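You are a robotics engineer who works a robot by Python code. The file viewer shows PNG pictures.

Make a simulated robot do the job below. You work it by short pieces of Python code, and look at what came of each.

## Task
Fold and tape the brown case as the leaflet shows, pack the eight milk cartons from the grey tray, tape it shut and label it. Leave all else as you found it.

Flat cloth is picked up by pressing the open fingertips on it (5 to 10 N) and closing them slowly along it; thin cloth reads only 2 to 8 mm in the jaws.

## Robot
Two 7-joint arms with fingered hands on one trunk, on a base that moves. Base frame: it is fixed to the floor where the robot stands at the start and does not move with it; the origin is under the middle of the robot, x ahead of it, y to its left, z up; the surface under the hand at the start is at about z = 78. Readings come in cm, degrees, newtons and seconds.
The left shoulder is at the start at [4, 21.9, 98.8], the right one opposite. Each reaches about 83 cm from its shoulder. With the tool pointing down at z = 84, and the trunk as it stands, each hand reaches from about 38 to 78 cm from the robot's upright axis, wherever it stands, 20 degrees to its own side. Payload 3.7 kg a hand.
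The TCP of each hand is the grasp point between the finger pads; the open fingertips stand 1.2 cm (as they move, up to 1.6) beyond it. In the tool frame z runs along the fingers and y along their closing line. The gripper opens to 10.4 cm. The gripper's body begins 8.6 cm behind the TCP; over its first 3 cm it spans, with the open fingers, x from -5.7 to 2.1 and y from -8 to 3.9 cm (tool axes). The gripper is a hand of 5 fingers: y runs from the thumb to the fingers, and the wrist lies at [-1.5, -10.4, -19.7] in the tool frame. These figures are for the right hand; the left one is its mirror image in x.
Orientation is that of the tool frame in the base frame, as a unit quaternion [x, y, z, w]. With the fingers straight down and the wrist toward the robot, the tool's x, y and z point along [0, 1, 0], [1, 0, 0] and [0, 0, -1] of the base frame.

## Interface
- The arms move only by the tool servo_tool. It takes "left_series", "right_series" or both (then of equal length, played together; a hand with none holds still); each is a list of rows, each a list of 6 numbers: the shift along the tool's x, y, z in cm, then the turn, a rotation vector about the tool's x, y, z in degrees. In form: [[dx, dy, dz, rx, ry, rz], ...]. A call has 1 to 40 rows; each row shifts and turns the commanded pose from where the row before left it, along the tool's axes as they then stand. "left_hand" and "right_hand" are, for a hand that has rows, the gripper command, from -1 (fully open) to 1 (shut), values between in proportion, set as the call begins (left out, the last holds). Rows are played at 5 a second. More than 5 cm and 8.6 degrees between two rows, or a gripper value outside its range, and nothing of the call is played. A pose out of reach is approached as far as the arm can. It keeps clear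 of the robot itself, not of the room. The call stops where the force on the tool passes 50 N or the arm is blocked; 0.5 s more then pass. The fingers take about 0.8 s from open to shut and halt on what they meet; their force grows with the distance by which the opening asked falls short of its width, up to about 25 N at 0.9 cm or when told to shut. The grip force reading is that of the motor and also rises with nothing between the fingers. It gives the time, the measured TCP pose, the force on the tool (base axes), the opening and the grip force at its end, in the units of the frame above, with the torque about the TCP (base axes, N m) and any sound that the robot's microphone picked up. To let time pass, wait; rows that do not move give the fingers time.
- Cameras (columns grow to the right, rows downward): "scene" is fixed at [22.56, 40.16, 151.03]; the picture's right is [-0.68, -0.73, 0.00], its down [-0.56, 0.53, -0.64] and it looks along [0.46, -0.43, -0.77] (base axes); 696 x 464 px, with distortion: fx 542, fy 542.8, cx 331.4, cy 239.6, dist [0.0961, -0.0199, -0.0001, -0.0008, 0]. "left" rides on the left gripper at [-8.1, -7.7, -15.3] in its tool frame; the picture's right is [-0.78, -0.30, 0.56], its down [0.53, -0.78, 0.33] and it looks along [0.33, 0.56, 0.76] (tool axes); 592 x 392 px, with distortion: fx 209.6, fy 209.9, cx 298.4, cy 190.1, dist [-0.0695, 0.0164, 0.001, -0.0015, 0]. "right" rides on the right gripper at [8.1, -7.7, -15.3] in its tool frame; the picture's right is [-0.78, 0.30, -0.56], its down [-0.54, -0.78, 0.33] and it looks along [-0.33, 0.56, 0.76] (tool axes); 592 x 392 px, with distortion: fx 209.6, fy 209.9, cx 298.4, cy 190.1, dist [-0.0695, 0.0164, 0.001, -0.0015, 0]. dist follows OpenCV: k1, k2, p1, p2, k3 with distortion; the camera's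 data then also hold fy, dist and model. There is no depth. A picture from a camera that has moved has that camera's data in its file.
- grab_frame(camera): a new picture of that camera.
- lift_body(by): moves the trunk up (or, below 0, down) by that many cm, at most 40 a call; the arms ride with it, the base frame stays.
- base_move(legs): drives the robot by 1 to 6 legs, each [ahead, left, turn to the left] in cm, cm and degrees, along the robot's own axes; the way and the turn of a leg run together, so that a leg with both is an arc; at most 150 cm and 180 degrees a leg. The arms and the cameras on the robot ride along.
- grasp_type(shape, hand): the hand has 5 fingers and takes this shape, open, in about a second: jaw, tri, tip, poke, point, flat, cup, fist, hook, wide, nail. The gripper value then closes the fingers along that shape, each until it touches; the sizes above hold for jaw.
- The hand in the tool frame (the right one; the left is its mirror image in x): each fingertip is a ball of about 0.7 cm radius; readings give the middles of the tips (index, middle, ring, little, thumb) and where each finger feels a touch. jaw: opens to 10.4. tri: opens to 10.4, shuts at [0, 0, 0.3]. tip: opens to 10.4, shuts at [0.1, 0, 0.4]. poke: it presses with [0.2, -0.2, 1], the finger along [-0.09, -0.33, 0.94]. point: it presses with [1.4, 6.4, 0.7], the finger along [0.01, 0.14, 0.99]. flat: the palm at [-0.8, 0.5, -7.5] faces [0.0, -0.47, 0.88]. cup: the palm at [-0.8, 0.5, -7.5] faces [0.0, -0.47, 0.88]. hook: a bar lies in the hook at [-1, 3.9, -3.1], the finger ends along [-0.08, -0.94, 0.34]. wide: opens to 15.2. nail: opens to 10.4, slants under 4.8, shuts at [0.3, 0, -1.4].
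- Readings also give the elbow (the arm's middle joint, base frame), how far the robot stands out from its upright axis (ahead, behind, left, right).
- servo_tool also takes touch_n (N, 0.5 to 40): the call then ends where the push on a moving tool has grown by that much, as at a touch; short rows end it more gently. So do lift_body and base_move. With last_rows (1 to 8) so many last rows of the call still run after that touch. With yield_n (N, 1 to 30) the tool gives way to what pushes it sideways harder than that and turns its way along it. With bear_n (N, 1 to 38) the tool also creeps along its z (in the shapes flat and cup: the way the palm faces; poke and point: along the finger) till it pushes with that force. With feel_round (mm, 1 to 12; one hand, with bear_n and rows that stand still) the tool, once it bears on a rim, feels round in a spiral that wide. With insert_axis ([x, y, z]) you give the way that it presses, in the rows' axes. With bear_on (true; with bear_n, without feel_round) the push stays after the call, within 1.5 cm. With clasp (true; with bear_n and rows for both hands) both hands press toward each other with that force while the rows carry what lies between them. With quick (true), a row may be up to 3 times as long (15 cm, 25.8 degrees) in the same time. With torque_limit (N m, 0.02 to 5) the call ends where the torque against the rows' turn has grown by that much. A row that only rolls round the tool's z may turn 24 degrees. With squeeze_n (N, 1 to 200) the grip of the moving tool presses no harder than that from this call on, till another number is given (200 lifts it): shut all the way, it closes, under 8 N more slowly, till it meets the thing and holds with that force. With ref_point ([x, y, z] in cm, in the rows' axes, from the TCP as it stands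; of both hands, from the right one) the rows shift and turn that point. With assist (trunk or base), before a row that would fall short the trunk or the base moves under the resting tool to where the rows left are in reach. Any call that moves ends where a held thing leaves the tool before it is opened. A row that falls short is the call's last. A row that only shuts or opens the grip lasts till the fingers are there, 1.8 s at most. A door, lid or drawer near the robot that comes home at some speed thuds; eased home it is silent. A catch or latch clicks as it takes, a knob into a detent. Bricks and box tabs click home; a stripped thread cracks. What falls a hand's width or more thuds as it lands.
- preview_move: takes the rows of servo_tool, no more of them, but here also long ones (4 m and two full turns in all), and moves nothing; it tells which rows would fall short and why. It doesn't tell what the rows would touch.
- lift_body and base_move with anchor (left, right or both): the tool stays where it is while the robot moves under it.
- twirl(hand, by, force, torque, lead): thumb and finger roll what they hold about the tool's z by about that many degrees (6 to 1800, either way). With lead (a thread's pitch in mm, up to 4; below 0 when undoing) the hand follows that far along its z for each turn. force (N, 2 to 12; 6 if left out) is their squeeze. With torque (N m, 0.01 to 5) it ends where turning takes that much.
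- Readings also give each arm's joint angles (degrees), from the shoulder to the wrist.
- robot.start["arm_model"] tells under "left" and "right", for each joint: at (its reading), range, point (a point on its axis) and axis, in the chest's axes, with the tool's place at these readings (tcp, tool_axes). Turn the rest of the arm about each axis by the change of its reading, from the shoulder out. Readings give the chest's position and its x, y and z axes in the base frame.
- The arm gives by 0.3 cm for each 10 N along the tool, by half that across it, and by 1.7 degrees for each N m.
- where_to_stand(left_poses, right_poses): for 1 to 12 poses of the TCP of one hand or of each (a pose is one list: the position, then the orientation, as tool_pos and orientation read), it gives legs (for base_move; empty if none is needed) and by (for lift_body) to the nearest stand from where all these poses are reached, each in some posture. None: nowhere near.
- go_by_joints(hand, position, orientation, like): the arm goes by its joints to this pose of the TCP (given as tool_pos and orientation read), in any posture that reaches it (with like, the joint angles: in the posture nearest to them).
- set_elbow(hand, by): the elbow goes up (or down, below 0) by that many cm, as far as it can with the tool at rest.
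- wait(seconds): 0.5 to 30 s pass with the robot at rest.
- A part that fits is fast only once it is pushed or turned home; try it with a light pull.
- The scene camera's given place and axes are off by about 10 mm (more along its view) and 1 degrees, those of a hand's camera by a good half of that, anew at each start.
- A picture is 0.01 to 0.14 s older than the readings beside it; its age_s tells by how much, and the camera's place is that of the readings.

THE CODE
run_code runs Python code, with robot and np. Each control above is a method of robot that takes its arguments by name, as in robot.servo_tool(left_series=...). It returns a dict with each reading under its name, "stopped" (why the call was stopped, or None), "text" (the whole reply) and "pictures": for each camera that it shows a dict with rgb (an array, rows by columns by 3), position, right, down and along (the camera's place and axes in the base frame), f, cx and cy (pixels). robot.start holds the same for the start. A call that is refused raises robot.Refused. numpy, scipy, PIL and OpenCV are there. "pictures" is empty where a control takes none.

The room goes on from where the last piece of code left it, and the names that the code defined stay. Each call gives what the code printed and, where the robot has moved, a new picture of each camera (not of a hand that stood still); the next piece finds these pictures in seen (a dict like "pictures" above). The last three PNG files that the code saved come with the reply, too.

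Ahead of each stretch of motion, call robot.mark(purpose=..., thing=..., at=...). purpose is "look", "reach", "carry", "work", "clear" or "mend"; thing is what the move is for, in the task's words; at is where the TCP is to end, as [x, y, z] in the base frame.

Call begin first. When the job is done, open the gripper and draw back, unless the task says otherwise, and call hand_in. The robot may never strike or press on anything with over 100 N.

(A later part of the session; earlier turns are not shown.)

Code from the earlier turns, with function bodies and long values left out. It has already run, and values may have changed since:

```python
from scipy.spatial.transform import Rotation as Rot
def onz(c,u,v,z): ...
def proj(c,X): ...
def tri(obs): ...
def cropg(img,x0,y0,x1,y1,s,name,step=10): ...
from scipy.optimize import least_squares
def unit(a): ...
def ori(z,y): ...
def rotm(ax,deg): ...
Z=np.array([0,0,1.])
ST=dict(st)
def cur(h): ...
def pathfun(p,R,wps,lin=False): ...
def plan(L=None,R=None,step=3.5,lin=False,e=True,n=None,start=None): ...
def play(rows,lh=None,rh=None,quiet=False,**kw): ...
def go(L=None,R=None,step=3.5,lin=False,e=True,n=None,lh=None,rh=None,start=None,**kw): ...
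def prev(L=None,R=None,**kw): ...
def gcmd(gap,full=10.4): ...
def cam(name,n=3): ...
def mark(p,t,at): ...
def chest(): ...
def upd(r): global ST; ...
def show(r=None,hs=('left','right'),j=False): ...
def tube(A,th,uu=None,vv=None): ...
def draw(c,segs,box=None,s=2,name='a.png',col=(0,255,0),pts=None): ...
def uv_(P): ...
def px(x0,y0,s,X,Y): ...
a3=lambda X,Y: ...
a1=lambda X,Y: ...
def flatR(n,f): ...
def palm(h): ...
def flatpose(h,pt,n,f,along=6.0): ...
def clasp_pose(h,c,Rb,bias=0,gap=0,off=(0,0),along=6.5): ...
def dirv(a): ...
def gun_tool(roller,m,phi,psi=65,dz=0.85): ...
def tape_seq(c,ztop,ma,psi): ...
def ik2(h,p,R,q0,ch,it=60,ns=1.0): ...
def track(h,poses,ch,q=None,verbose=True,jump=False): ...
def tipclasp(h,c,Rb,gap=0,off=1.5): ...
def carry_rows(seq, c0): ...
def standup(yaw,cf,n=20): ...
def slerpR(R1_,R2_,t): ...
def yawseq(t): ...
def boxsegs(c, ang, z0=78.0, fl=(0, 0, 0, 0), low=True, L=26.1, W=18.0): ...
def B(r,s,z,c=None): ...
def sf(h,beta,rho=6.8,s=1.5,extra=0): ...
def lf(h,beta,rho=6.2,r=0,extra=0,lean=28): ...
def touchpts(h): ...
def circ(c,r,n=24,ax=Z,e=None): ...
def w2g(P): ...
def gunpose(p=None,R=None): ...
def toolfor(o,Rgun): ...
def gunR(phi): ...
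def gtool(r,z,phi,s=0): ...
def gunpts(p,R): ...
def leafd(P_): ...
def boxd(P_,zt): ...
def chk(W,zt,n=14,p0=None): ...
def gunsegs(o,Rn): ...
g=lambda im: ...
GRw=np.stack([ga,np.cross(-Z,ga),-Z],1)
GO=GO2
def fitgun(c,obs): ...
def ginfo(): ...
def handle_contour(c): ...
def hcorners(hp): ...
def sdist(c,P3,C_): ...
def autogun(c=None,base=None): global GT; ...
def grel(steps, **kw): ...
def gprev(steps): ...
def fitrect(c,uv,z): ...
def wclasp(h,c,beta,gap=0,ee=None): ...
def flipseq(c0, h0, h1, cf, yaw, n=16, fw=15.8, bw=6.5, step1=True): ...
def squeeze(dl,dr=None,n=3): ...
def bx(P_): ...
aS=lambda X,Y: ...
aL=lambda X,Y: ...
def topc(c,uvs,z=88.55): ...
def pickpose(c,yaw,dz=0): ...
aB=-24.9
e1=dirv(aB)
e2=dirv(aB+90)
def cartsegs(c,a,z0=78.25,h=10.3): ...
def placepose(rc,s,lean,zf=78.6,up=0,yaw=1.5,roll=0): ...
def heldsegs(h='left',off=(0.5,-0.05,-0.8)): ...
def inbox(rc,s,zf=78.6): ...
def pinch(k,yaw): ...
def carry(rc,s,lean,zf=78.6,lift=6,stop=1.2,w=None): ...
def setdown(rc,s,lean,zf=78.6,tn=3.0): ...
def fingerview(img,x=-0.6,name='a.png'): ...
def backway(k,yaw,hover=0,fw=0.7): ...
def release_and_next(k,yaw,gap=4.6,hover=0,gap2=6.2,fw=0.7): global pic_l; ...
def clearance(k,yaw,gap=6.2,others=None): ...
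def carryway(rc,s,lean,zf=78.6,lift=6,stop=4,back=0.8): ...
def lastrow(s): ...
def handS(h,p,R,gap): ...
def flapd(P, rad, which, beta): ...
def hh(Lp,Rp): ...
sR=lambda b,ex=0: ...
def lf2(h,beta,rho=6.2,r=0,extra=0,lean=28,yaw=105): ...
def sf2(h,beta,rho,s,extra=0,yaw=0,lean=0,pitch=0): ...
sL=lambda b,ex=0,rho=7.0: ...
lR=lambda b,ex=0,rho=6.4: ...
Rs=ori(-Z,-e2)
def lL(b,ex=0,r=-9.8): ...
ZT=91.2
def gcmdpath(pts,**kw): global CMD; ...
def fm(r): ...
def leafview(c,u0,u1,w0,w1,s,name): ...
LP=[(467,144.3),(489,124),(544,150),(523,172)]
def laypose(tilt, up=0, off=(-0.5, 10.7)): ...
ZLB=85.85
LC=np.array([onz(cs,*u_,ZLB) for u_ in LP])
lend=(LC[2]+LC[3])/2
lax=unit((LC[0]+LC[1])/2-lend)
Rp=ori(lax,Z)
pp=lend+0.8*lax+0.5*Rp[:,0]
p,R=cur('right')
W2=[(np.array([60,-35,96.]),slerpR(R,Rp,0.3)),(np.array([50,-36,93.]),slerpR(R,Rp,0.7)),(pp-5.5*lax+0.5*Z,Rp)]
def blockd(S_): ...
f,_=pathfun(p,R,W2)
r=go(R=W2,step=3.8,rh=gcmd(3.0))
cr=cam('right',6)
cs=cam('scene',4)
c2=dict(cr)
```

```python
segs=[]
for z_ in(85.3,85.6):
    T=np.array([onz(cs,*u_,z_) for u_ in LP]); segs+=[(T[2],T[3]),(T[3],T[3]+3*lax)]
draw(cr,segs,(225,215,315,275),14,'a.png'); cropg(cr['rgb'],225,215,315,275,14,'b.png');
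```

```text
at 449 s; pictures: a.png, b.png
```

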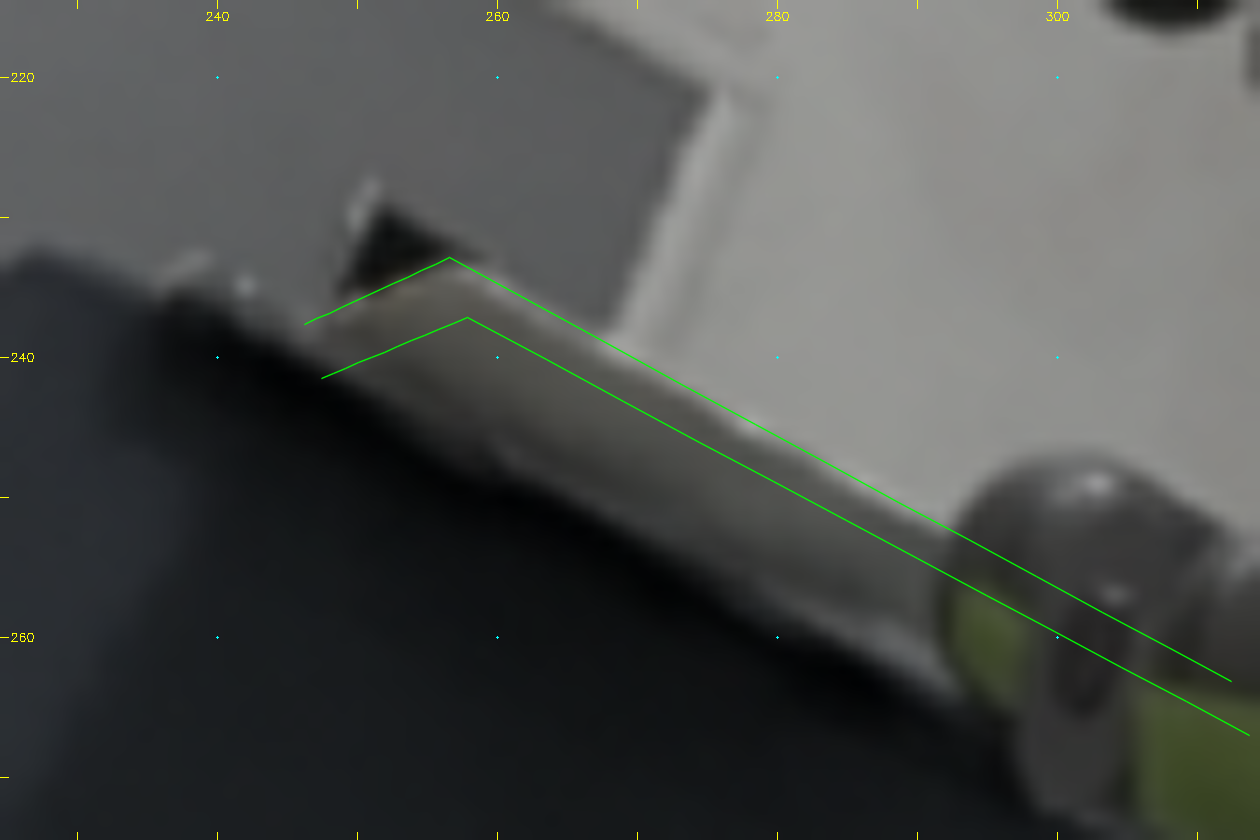

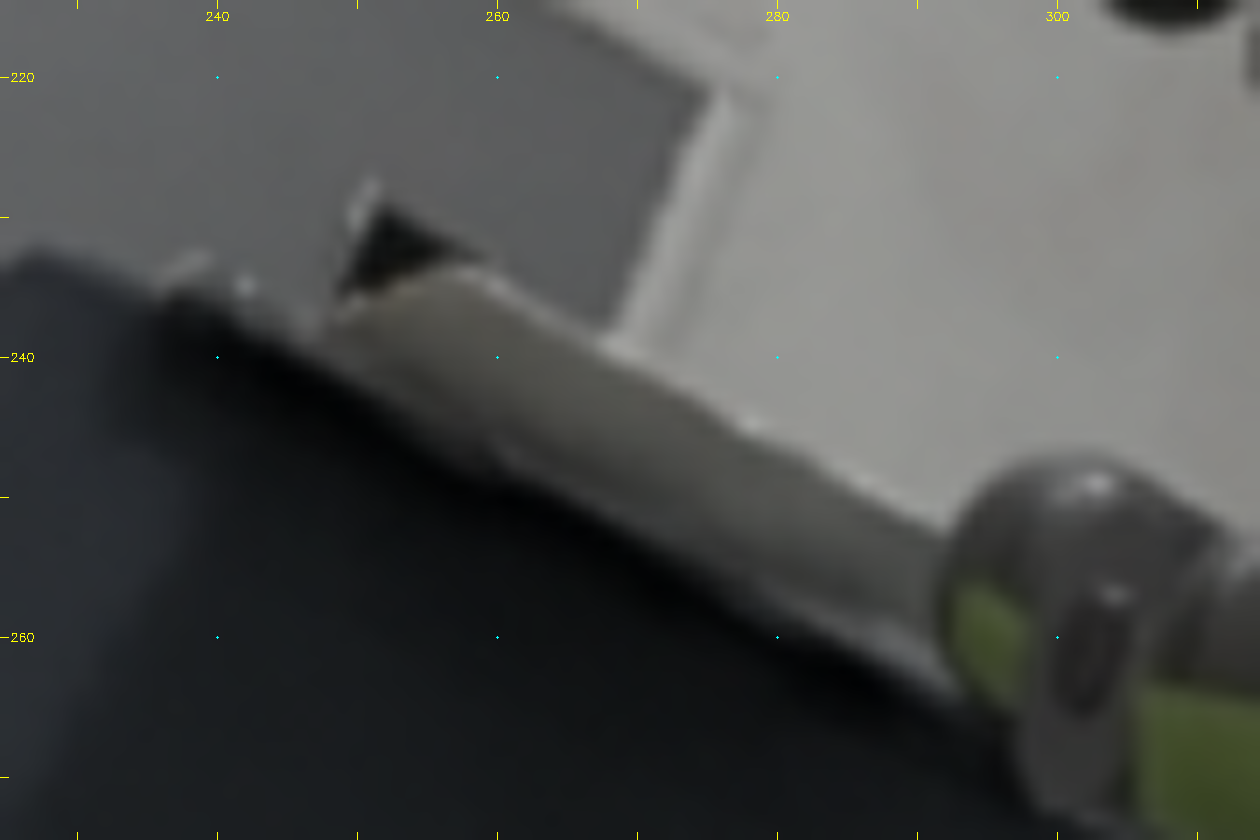

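```python
ZLB=85.6
LC=np.array([onz(cs,*u_,ZLB) for u_ in LP]); lend=(LC[2]+LC[3])/2; lax=unit((LC[0]+LC[1])/2-lend)
Rp=ori(lax,Z); pp=lend+0.75*lax+0.5*Rp[:,0]+0.03*Z
mark('reach','label',pp)
r=go(R=[(pp-2.5*lax,Rp),(pp,Rp)],step=1.8,quiet=True); show(r,['right']); print(pp)
err=pp-cur('right')[0]; print(err)
row=[list(map(float,cur('right')[1].T@err))+[0,0,0]] if np.abs(err).max()>0.15 else []
r=upd(robot.servo_tool(right_series=row+[[0]*6]*5,right_hand=1,squeeze_n=10)); show(r,['right']); print(ST['right_fingertips'])
cr=cam('right',4); cs=cam('scene',4)
draw(cs,[(LC[i],LC[(i+1)%4]) for i in range(4)],(430,100,600,230),7,'a.png'); cropg(g(cr['rgb']),200,150,380,310,6,'b.png');
```

```text
t=450.4 stop=
 r p=[53.03, -35.49, 85.89] F=[-0.4, 0.9, -0.3] T=[0.0, 0.04, 0.0] gap=3.02 g=0.0
[ 52.70544999 -35.57446565  85.63      ]
[-0.32455001 -0.08446565 -0.26      ]
t=452.1 stop=
 r p=[52.58, -35.72, 85.67] F=[-1.5, 0.7, 3.6] T=[-0.04, -0.03, 0.01] gap=0.0 g=9.4 touch=[[0.54, 0.03, 0.47], [-1.08, -0.03, 0.42], [-2.78, 0.03, 0.1], None, [-0.02, 0.02, 0.26]]
  left_mean force: [-0.06, 0.24, 0.12]
  right_mean force: [-0.46, 0.1, 0.51]
[[0.61, 0.58, 0.52], [-1.12, 0.66, 0.36], [-2.81, 0.51, 0.14], [-4.32, 0.41, -1.18], [-0.03, -0.65, 0.28]]
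at 452 s; pictures: scene, right, a.png, b.png
```

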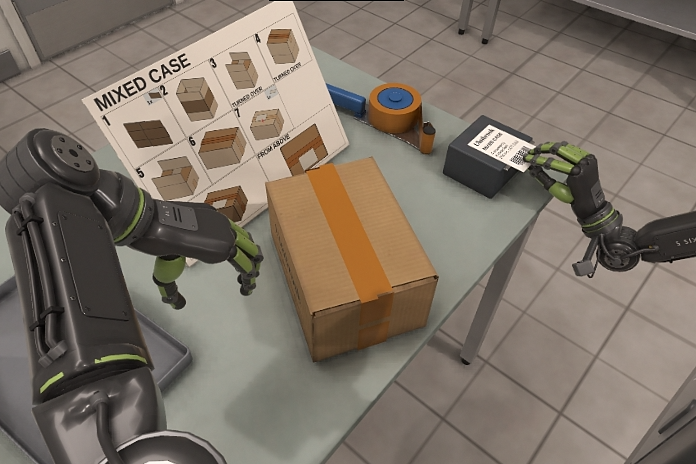

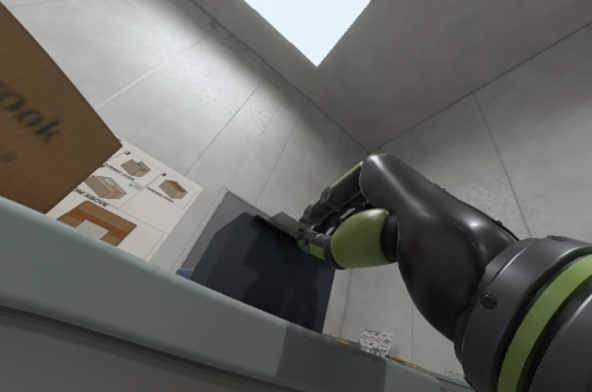

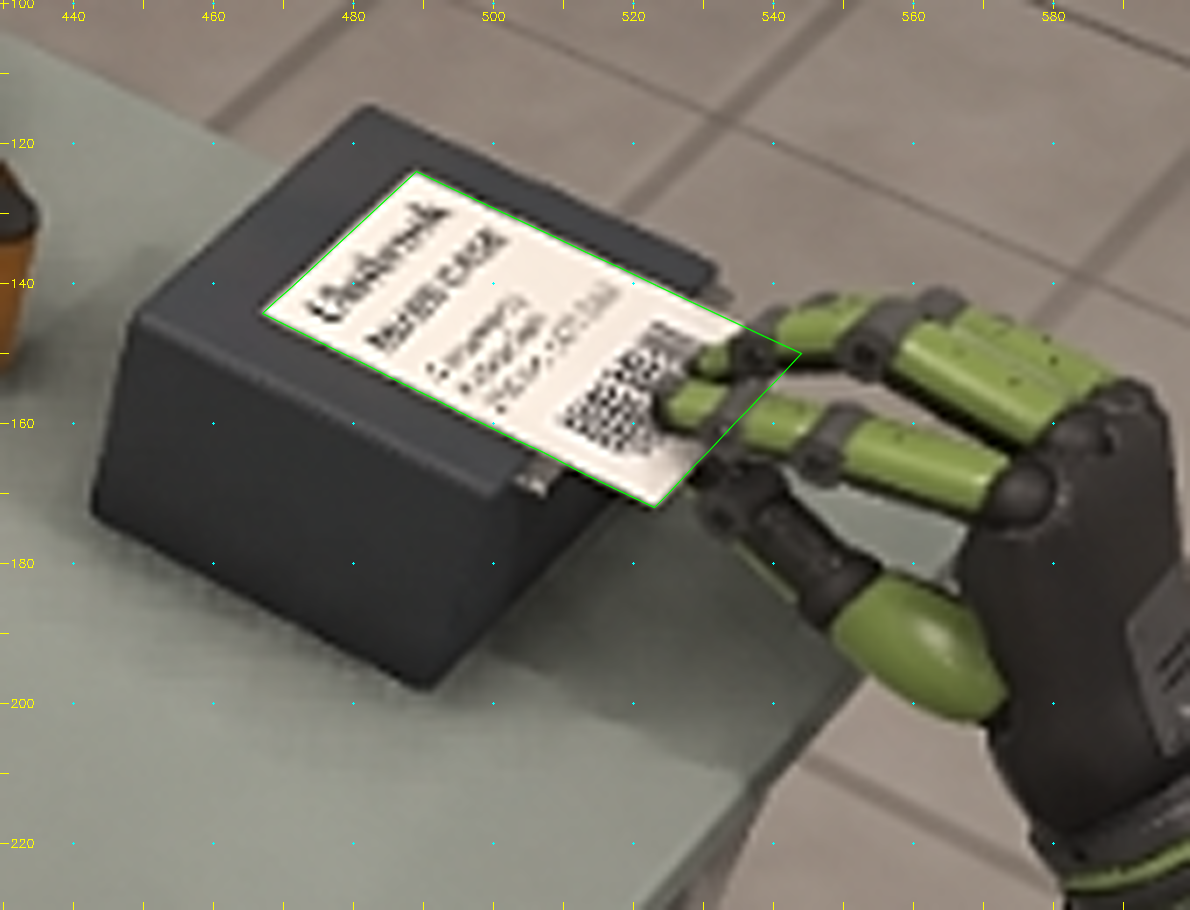

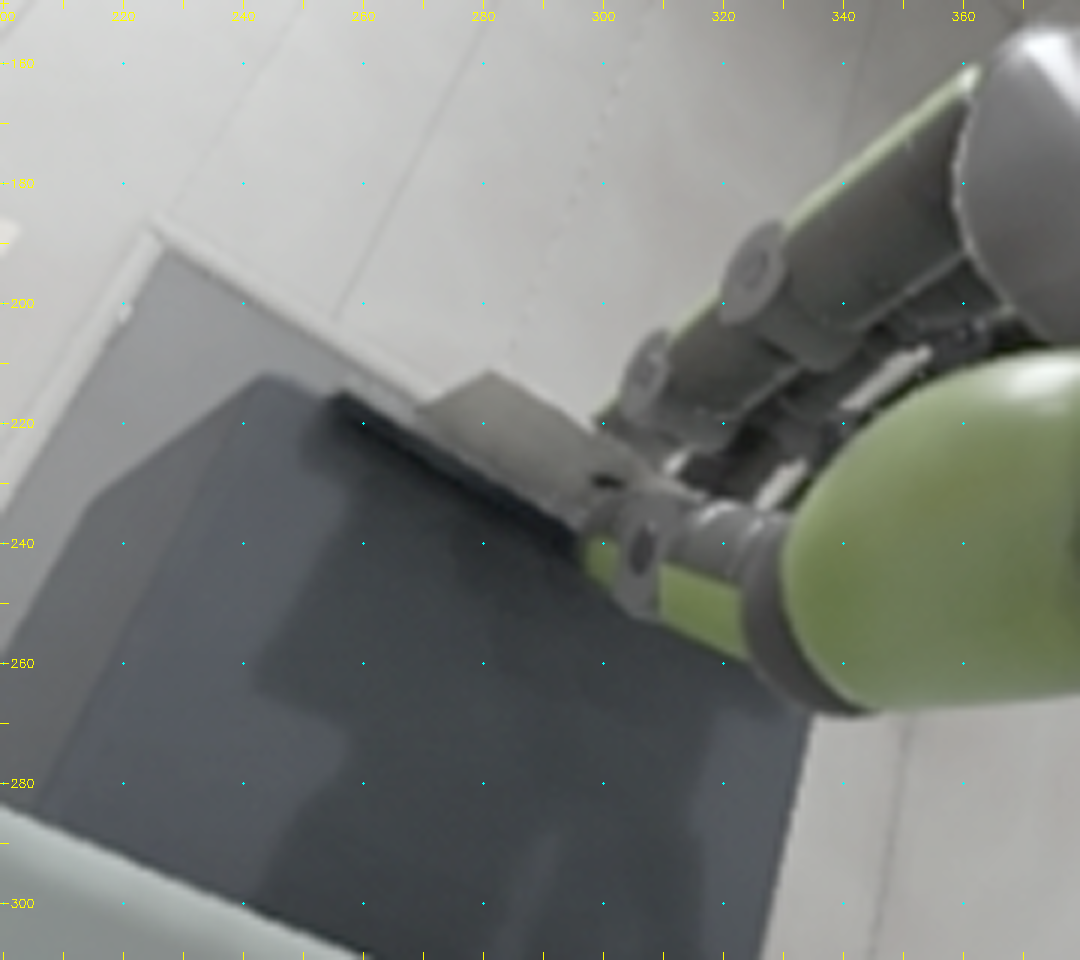

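```python
p,R=cur('right'); LT=(LC-p)@R; print(LT.round(2))
mark('carry','label',laypose(20)[0])
r=go(R=[(p-1.2*lax+0.25*Z,R),(p-3*lax+1.5*Z,R)],step=0.5,e=False,touch_n=12); 
cr=cam('right',4); cs=cam('scene',4); p1,R1=cur('right'); Lw=p1+LT@R1.T
draw(cs,[(Lw[i],Lw[(i+1)%4]) for i in range(4)],(430,100,600,230),7,'a.png'); c2=dict(cr); c2['rgb']=g(cr['rgb']); draw(c2,[(Lw[i],Lw[(i+1)%4]) for i in range(4)],(200,150,380,310),6,'b.png');
```

```text
[[ 3.51 -0.06 10.8 ]
 [-4.26 -0.1  10.88]
 [-4.19 -0.09 -0.58]
 [ 3.46 -0.05 -0.64]]
t=453.9 stop=
 r p=[49.6, -35.87, 86.99] F=[0.3, 0.3, -0.3] T=[-0.05, -0.01, -0.01] gap=0.0 g=9.8 touch=[[0.61, 0.08, 0.33], [-1.01, -0.1, 0.38], [-2.6, -0.33, -0.03], None, [0.02, -0.07, 0.28]]
at 454 s; pictures: scene, right, a.png, b.png
```

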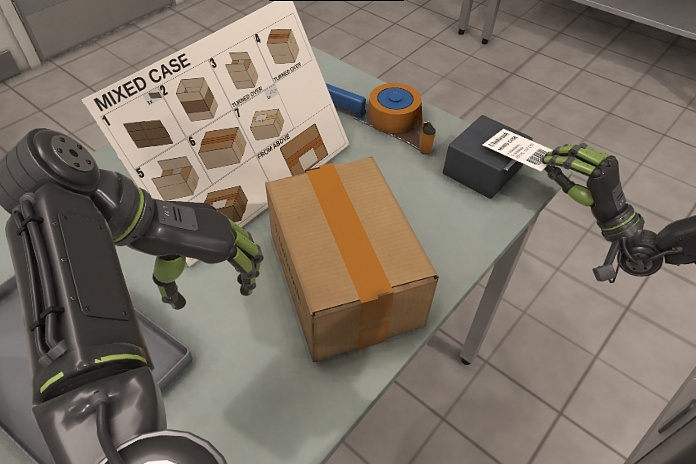

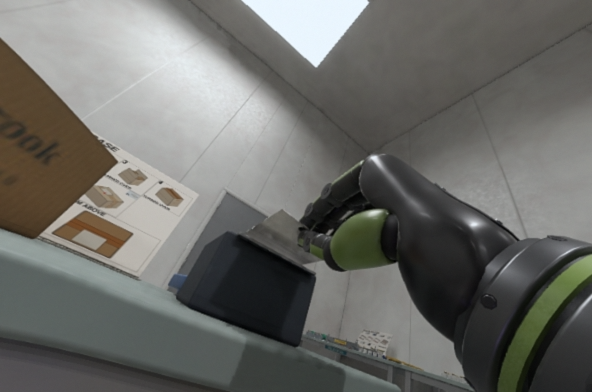

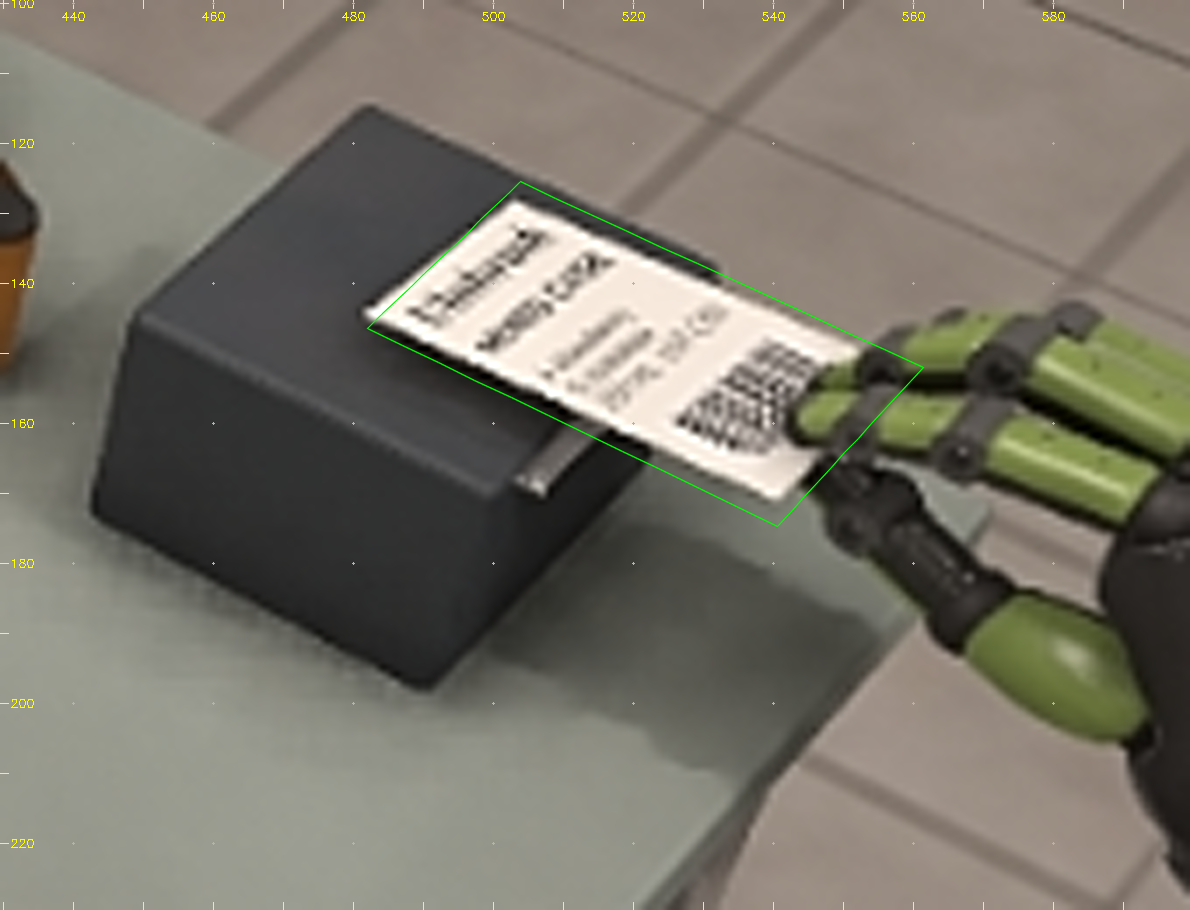

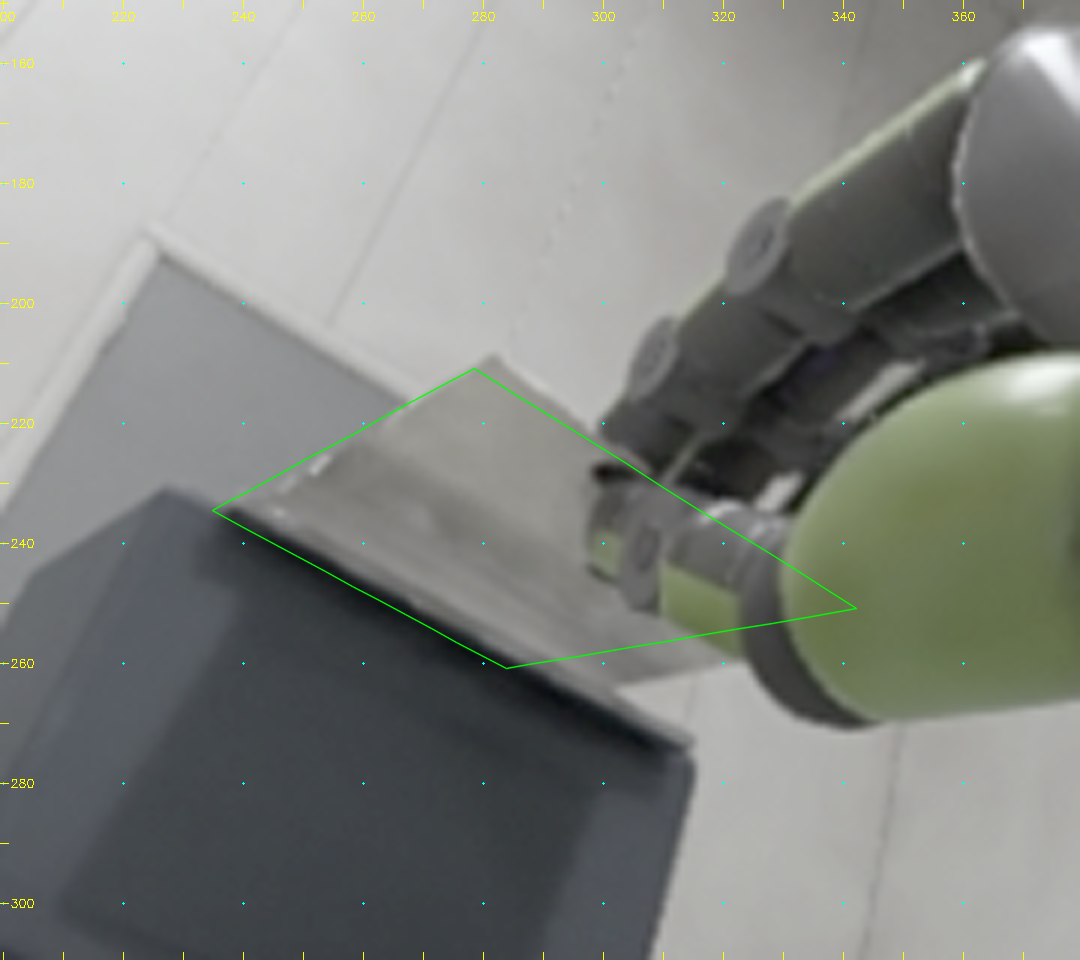

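```python
LT0=LT.copy(); Lroll=rotm(np.array([0,0,1.]),7); LT=LT0@Lroll.T
def laypose(tilt,up=0,rr=5.75,ss=-4.7):
    # label frame from its corners in the tool frame
    fe=(LT[0]+LT[1])/2; ne=(LT[2]+LT[3])/2; zl=unit(fe-ne); xl=unit((LT[0]-LT[1])+(LT[3]-LT[2])); xl=unit(xl-(xl@zl)*zl); Fl=np.stack([xl,np.cross(zl,xl),zl],1)
    R=rotm(e2,tilt)@ori(e1,Z)@Fl.T; return B(rr,ss,ZT+0.05+up)-R@fe,R
p,R=cur('right'); hvL=laypose(18,2.5)
W3=[(p+np.array([-1,2.5,7.]),slerpR(R,hvL[1],0.15)),(np.array([50,-18,99.]),slerpR(R,hvL[1],0.55)),hvL]
def boxS(S_):
    d=S_[0]-B(0,0,0); q_=np.stack([np.abs(d@e1)-13.2,np.abs(d@e2)-9.25,d[:,2]-ZT],1)
    D=np.linalg.norm(np.clip(q_,0,None),axis=1)+np.minimum(q_.max(1),0)-S_[1]; return round(float(D.min()),1),int(D.argmin())
f,_=pathfun(p,R,W3)
print([(boxS(handS('right',*f(t),0))[0],round(float(boxd(f(t)[0]+LT@f(t)[1].T,ZT)),1)) for t in np.linspace(0,1,12)])
pv=prev(R=W3+[laypose(18,0)])
if 'every row' in pv['text']:
    r=go(R=W3,step=3.2); show(j=True,hs=['right'])
    cr=cam('right',4); cs=cam('scene',6); cl=cam('left',4); p1,R1=cur('right'); Lw=p1+LT@R1.T; sg=[(Lw[i],Lw[(i+1)%4]) for i in range(4)]
    draw(cs,sg,(310,150,480,290),7,'a.png'); c2=dict(cr); c2['rgb']=g(cr['rgb']); draw(c2,sg,(200,150,380,310),6,'b.png'); draw(cl,sg,(200,50,360,200),6,'c.png');
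```

```text
[(28.9, 21.9), (28.0, 21.6), (26.0, 20.7), (22.7, 18.9), (18.4, 16.1), (14.0, 13.1), (10.2, 10.2), (7.3, 7.6), (5.8, 5.5), (5.2, 4.7), (3.6, 3.8), (2.9, 2.5)]
every row is in reach
right fingertips at the last pose, as now bent (base frame): [[55.1, 1.0, 94.9], [54.5, -0.5, 94.9], [53.5, -1.8, 95.1], [51.8, -2.7, 95.6], [54.4, 0.6, 93.9]]
t=458.0 stop=
 r p=[54.39, 0.83, 96.99] F=[-0.3, 0.7, -0.1] T=[-0.03, -0.01, 0.02] gap=0.0 g=10.5 touch=[[0.6, 0.09, 0.26], [-1.15, -0.21, 0.31], None, None, [-0.09, -0.13, 0.31]]
t=458.0 stop=
 r p=[54.39, 0.83, 96.99] F=[-0.3, 0.7, -0.1] T=[-0.03, -0.01, 0.02] gap=0.0 g=10.5 touch=[[0.6, 0.09, 0.26], [-1.15, -0.21, 0.31], None, None, [-0.09, -0.13, 0.31]] q=[26.6, 1.2, -64.8, 108.1, -81.9, -86.4, 56.0] el=[25.35, -18.59, 81.95]
at 458 s; pictures: scene, right, a.png, b.png, c.png
```

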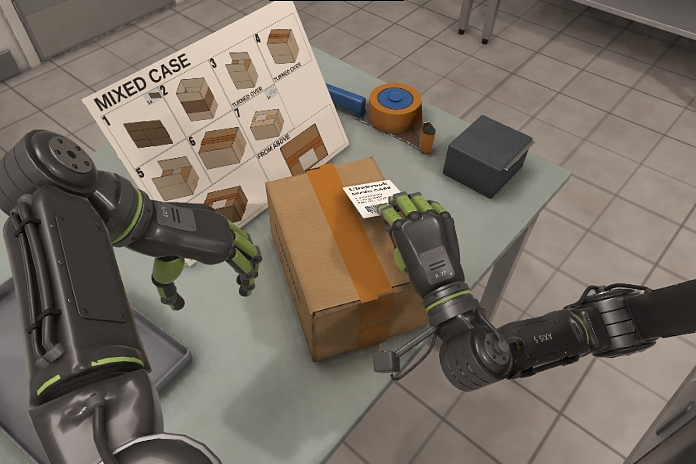

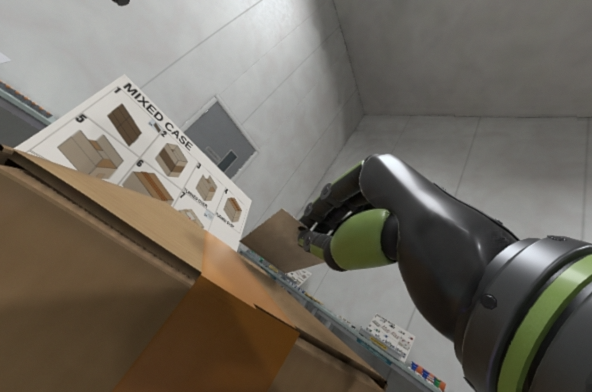

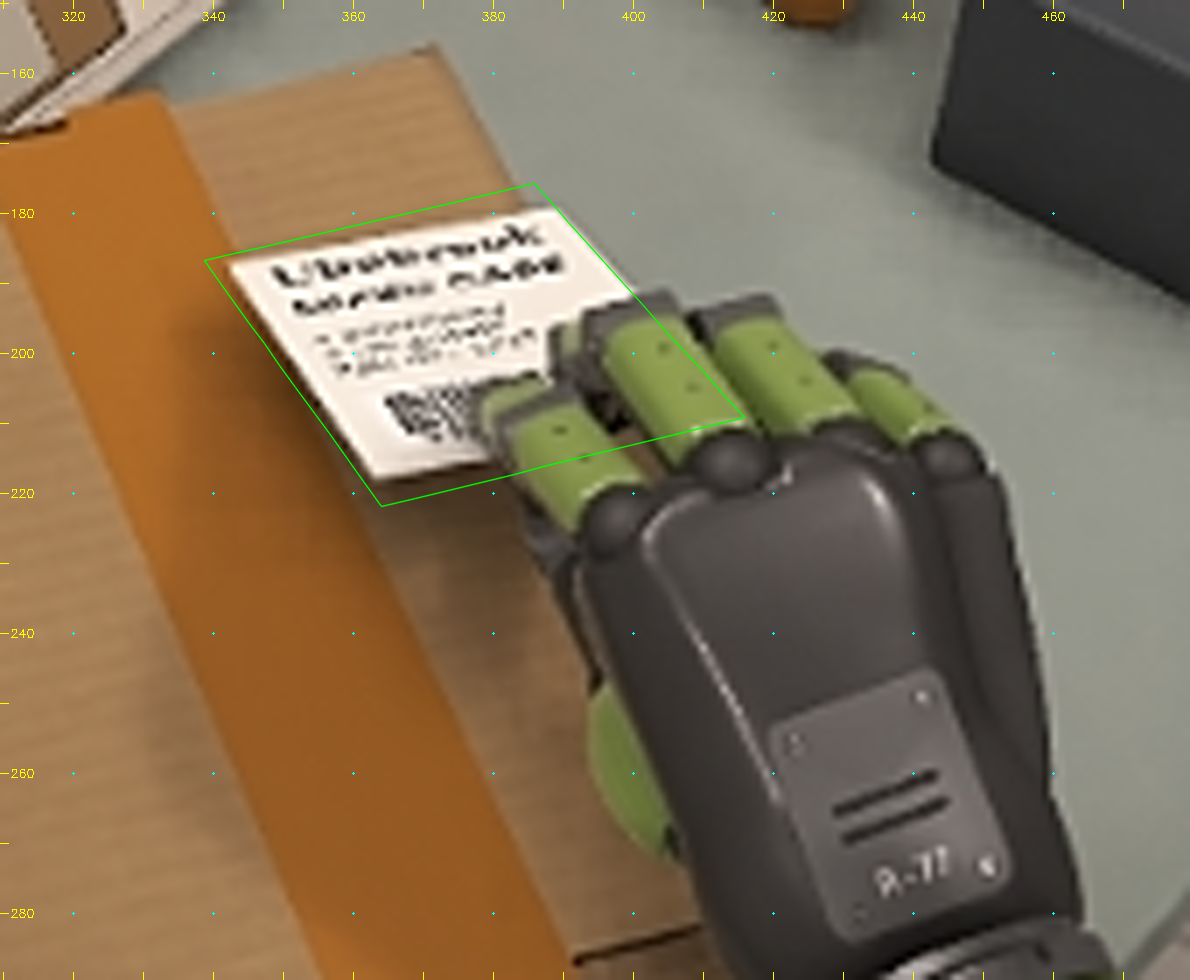

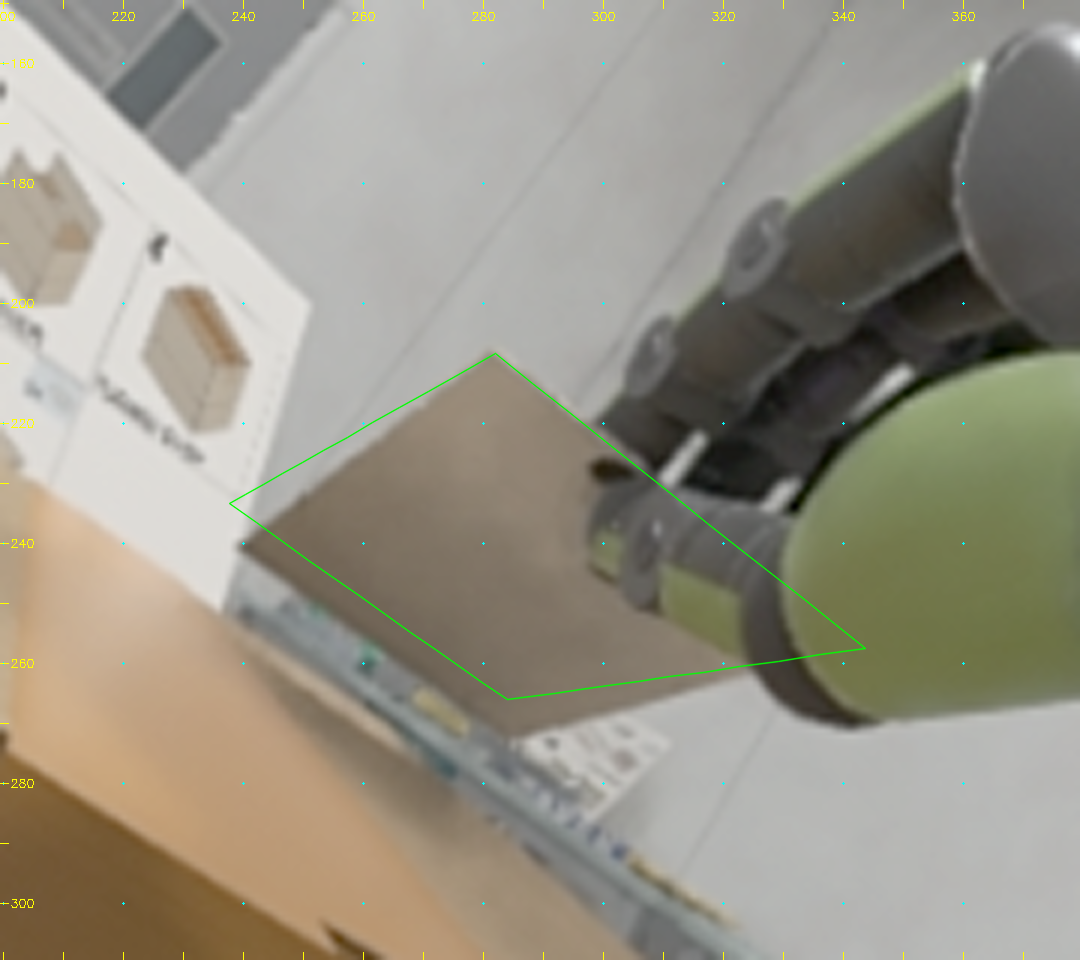

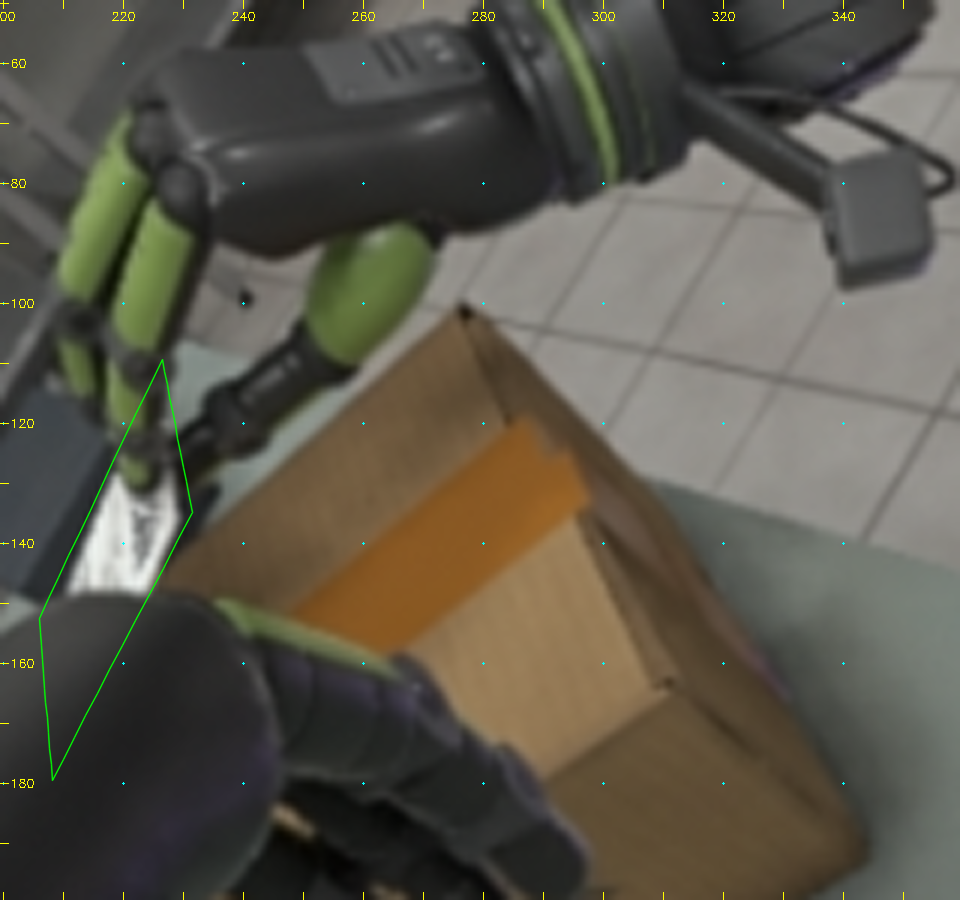

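```python
LM=np.array([[3.86,0,11.45],[-3.86,0,11.45],[-3.86,0,0],[3.86,0,0.]])
def fitlabel(obs):
    p1,R1=cur('right')
    def mk_(x): return LM@Rot.from_rotvec(np.radians(x[3:])).as_matrix().T+x[:3]
    def f(x):
        Lw=p1+mk_(x)@R1.T; return np.concatenate([proj(c,Lw[[i]])[0]-np.array(uv) for c,i,uv in obs])
    s=least_squares(f,np.array([-0.4,0,-0.6,0,0,7.])); print(s.x.round(2),np.abs(s.fun).max().round(1)); return mk_(s.x)
LT=fitlabel([(cs,0,(342,187.5)),(cs,1,(388,179)),(cs,3,(362.5,218)),(cr,0,(239,240.5)),(cr,1,(284,273)),(cr,3,(282,208))])
p1,R1=cur('right'); print(LT.round(2)); print([bx(a) for a in p1+LT@R1.T])
for t_ in(18,21,23,25): print(t_,bx(laypose(t_)[0]),boxS(handS('right',*laypose(t_),0)))
for nm_,uv,z_ in(('NL',(311,315.5),90.9),('NR',(438,277.5),90.9),('FR',(371.8,156.3),91.0),('FL',(265,182.3),91.0)): print(nm_,bx(onz(cs,*uv,z_)))
```

```text
[-0.51  0.09 -0.27  4.33 -2.03  9.08] 1.0
[[ 2.96 -0.2  11.3 ]
 [-4.66 -1.41 10.98]
 [-4.32 -0.52 -0.43]
 [ 3.3   0.69 -0.11]]
[array([ 6.08, -1.47, 92.97]), array([ 5.69, -9.18, 92.87]), array([-4.91, -8.7 , 97.17]), array([-4.52, -0.99, 97.27])]
18 [-4.94 -4.2  94.57] (-0.2, 3)
21 [-4.75 -4.2  95.12] (0.7, 3)
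23 [-4.61 -4.2  95.49] (1.4, 3)
25 [-4.45 -4.2  95.85] (2.0, 3)
NL [-13.44   9.25  90.9 ]
NR [-12.87  -9.32  90.9 ]
FR [13.43 -9.3  91.  ]
FL [12.78  9.29 91.  ]
at 458 s; pictures: none, as the robot has not moved
```

```python
tg=laypose(21,0.0,5.88,-4.7); pl,Rl=cur('left')
pL=B(5.88-1.4,-4.7,ZT+0.55+0.75)-Rs@np.array([-0.6,0.35,0.4])
WL=[(B(-1,9,98.5),Rs),(pL+3.5*Z+0.5*e2,Rs),(pL+1.0*Z,Rs)]
print(hh(handS('left',pL,Rs,0),handS('right',*tg,0)))
pv=robot.preview_move(**plan(L=WL+[(pL-0.6*Z,Rs)],R=[tg],step=4.5,e=False)); print(pv['text'][:200])
if 'every row' in pv['text']:
    mark('carry','label',tg[0])
    rl=plan(L=WL,step=3.2)['left_series']; rr=plan(R=[tg],n=6)['right_series']; rr+=[[0.]*6]*(len(rl)-len(rr))
    r=play({'left_series':rl,'right_series':rr},lh=0.95); print(ST['left_fingertips'])
    cr=cam('right',4); cs=cam('scene',4); cl=cam('left',4)
    TL=[B(5.88,-0.84,ZT),B(5.88,-8.56,ZT),B(-5.57,-8.56,ZT),B(-5.57,-0.84,ZT)]; tsg=[(TL[i],TL[(i+1)%4]) for i in range(4)]
    p1,R1=cur('right'); Lw=p1+LT@R1.T; sg=[(Lw[i],Lw[(i+1)%4]) for i in range(4)]
    draw(cs,sg,(290,130,480,290),6,'a.png'); c2=dict(cr); c2['rgb']=g(cr['rgb']); draw(c2,sg,(180,130,380,310),5,'b.png'); c2=dict(cl); c2['rgb']=g(cl['rgb']); draw(c2,sg+tsg,(220,100,480,320),4,'c.png');
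```

```text
(7.1, (3, 5))
left hand would fall short: row 8 (row 8: the arm is stretched; short by 1.7 cm and 0.0 degrees; another posture of the arm reaches the last pose; with assist the robot looks for a place from which th
at 458 s; pictures: scene
```

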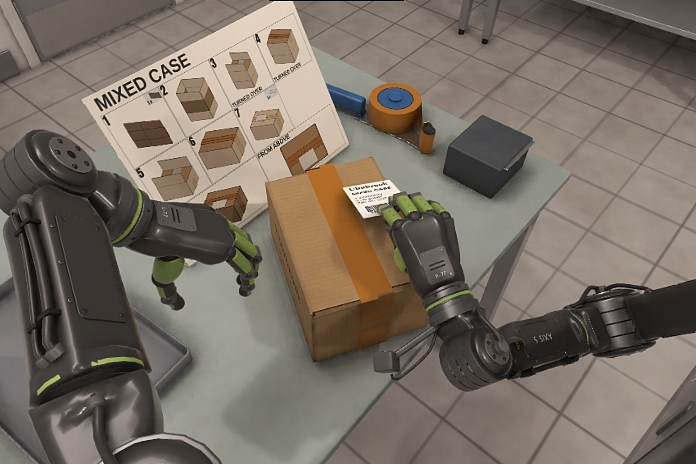

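```python
RL=rotm(dirv(65),-8)@ori(-Z,dirv(aB-72)); print(RL.round(2))
tipI=np.array([-0.6,0.75,0.4]); cI=B(5.88-1.3,-4.7,ZT+0.05+1.3*np.tan(np.radians(21))+0.8)
pL=cI-RL@tipI
print([bx(pL+RL@np.array(t)) for t in([-0.6,0.75,0.4],[1.1,0.75,0.4],[2.7,0.85,0],[0,-0.8,0.3])])
WL=[(B(-1,9,98.5),slerpR(Rl,RL,0.6)),(pL+3.5*Z+0.5*e2,RL),(pL+1.0*Z,RL)]
f,_=pathfun(pl,Rl,WL); print([hh(handS('left',*f(t),0),handS('right',*tg,0))[0] for t in np.linspace(0,1,9)])
pv=robot.preview_move(**plan(L=WL+[(pL-0.6*Z,RL)],R=[tg],step=4.5,e=False)); print(pv['text'][:200]); track('left',WL,chest());
```

```text
[[ 0.98 -0.12  0.13]
 [-0.12 -0.99 -0.06]
 [ 0.13  0.04 -0.99]]
[array([ 4.58, -4.7 , 92.55]), array([ 6.18, -4.17, 92.77]), array([ 7.66, -3.78, 93.39]), array([ 4.66, -3.04, 92.66])]
[17.7, 15.5, 13.0, 10.3, 7.9, 5.8, 6.1, 6.8, 5.1]
every row is in reach
left fingertips at the last pose, as now bent (base frame): [[62.2, -6.4, 92.1], [63.9, -6.6, 92.3], [65.4, -6.9, 92.9], [66.7, -7.2, 94.3], [63.7, 1.2, 92.0]]
right fingertips a
l [63. 11. 98.] [ 93.  23. -77.  55. 119. -86. -72.] 0.0 el [ 40.  35. 112.] wr [ 66.  22. 118.]
l [63. -2. 96.] [ 88.  10. -73.  57. 107. -73. -56.] 0.0 el [ 42.  28. 110.] wr [ 64.   9. 116.]
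l [63. -3. 94.] [ 84.  10. -70.  58. 102. -73. -55.] 0.0 el [ 42.  28. 107.] wr [ 63.   9. 113.]
at 458 s; pictures: scene
```

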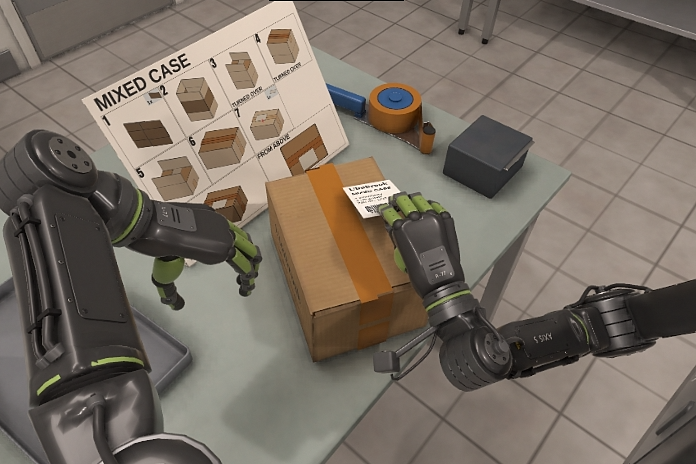

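```python
mark('carry','label',tg[0])
rl=plan(L=WL,step=3.2)['left_series']; rr=plan(R=[tg],n=6)['right_series']; rr+=[[0.]*6]*(len(rl)-len(rr))
r=play({'left_series':rl,'right_series':rr},lh=0.95); print(ST['left_fingertips']); print(bx(cur('right')[0]),bx(tg[0]),bx(cur('left')[0]),bx(pL))
cr=cam('right',4); cs=cam('scene',4); cl=cam('left',4)
TL=[B(5.88,-0.84,ZT),B(5.88,-8.56,ZT),B(-5.57,-8.56,ZT),B(-5.57,-0.84,ZT)]; tsg=[(TL[i],TL[(i+1)%4]) for i in range(4)]
p1,R1=cur('right'); Lw=p1+LT@R1.T; sg=[(Lw[i],Lw[(i+1)%4]) for i in range(4)]
draw(cs,sg,(290,130,480,290),6,'a.png'); c2=dict(cr); c2['rgb']=g(cr['rgb']); draw(c2,sg,(180,130,380,310),5,'b.png'); c2=dict(cl); c2['rgb']=cl['rgb']; draw(c2,sg+tsg,(220,100,480,320),4,'c.png');
```

```text
t=461.5 stop=
 l p=[63.09, -2.53, 94.12] F=[-1.1, 0.6, -0.3] T=[0.02, -0.01, 0.01] gap=0.24 g=0.0
 r p=[54.34, 0.96, 95.13] F=[0.0, 0.4, 0.9] T=[-0.02, 0.0, 0.03] gap=0.0 g=10.0 touch=[[0.75, 0.13, 0.4], [-1.0, -0.22, 0.32], None, None, [-0.14, -0.17, 0.33]]
[[-0.63, 0.81, 0.43], [1.14, 0.92, 0.29], [2.71, 0.98, -0.08], [4.19, 1.11, -1.17], [0.0, -0.9, 0.26]]
[-4.61 -4.26 95.13] [-4.62 -4.2  95.12] [ 4.8  -3.74 94.12] [ 4.86 -3.8  92.99]
at 462 s; pictures: scene, right, left, a.png, b.png, c.png
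```

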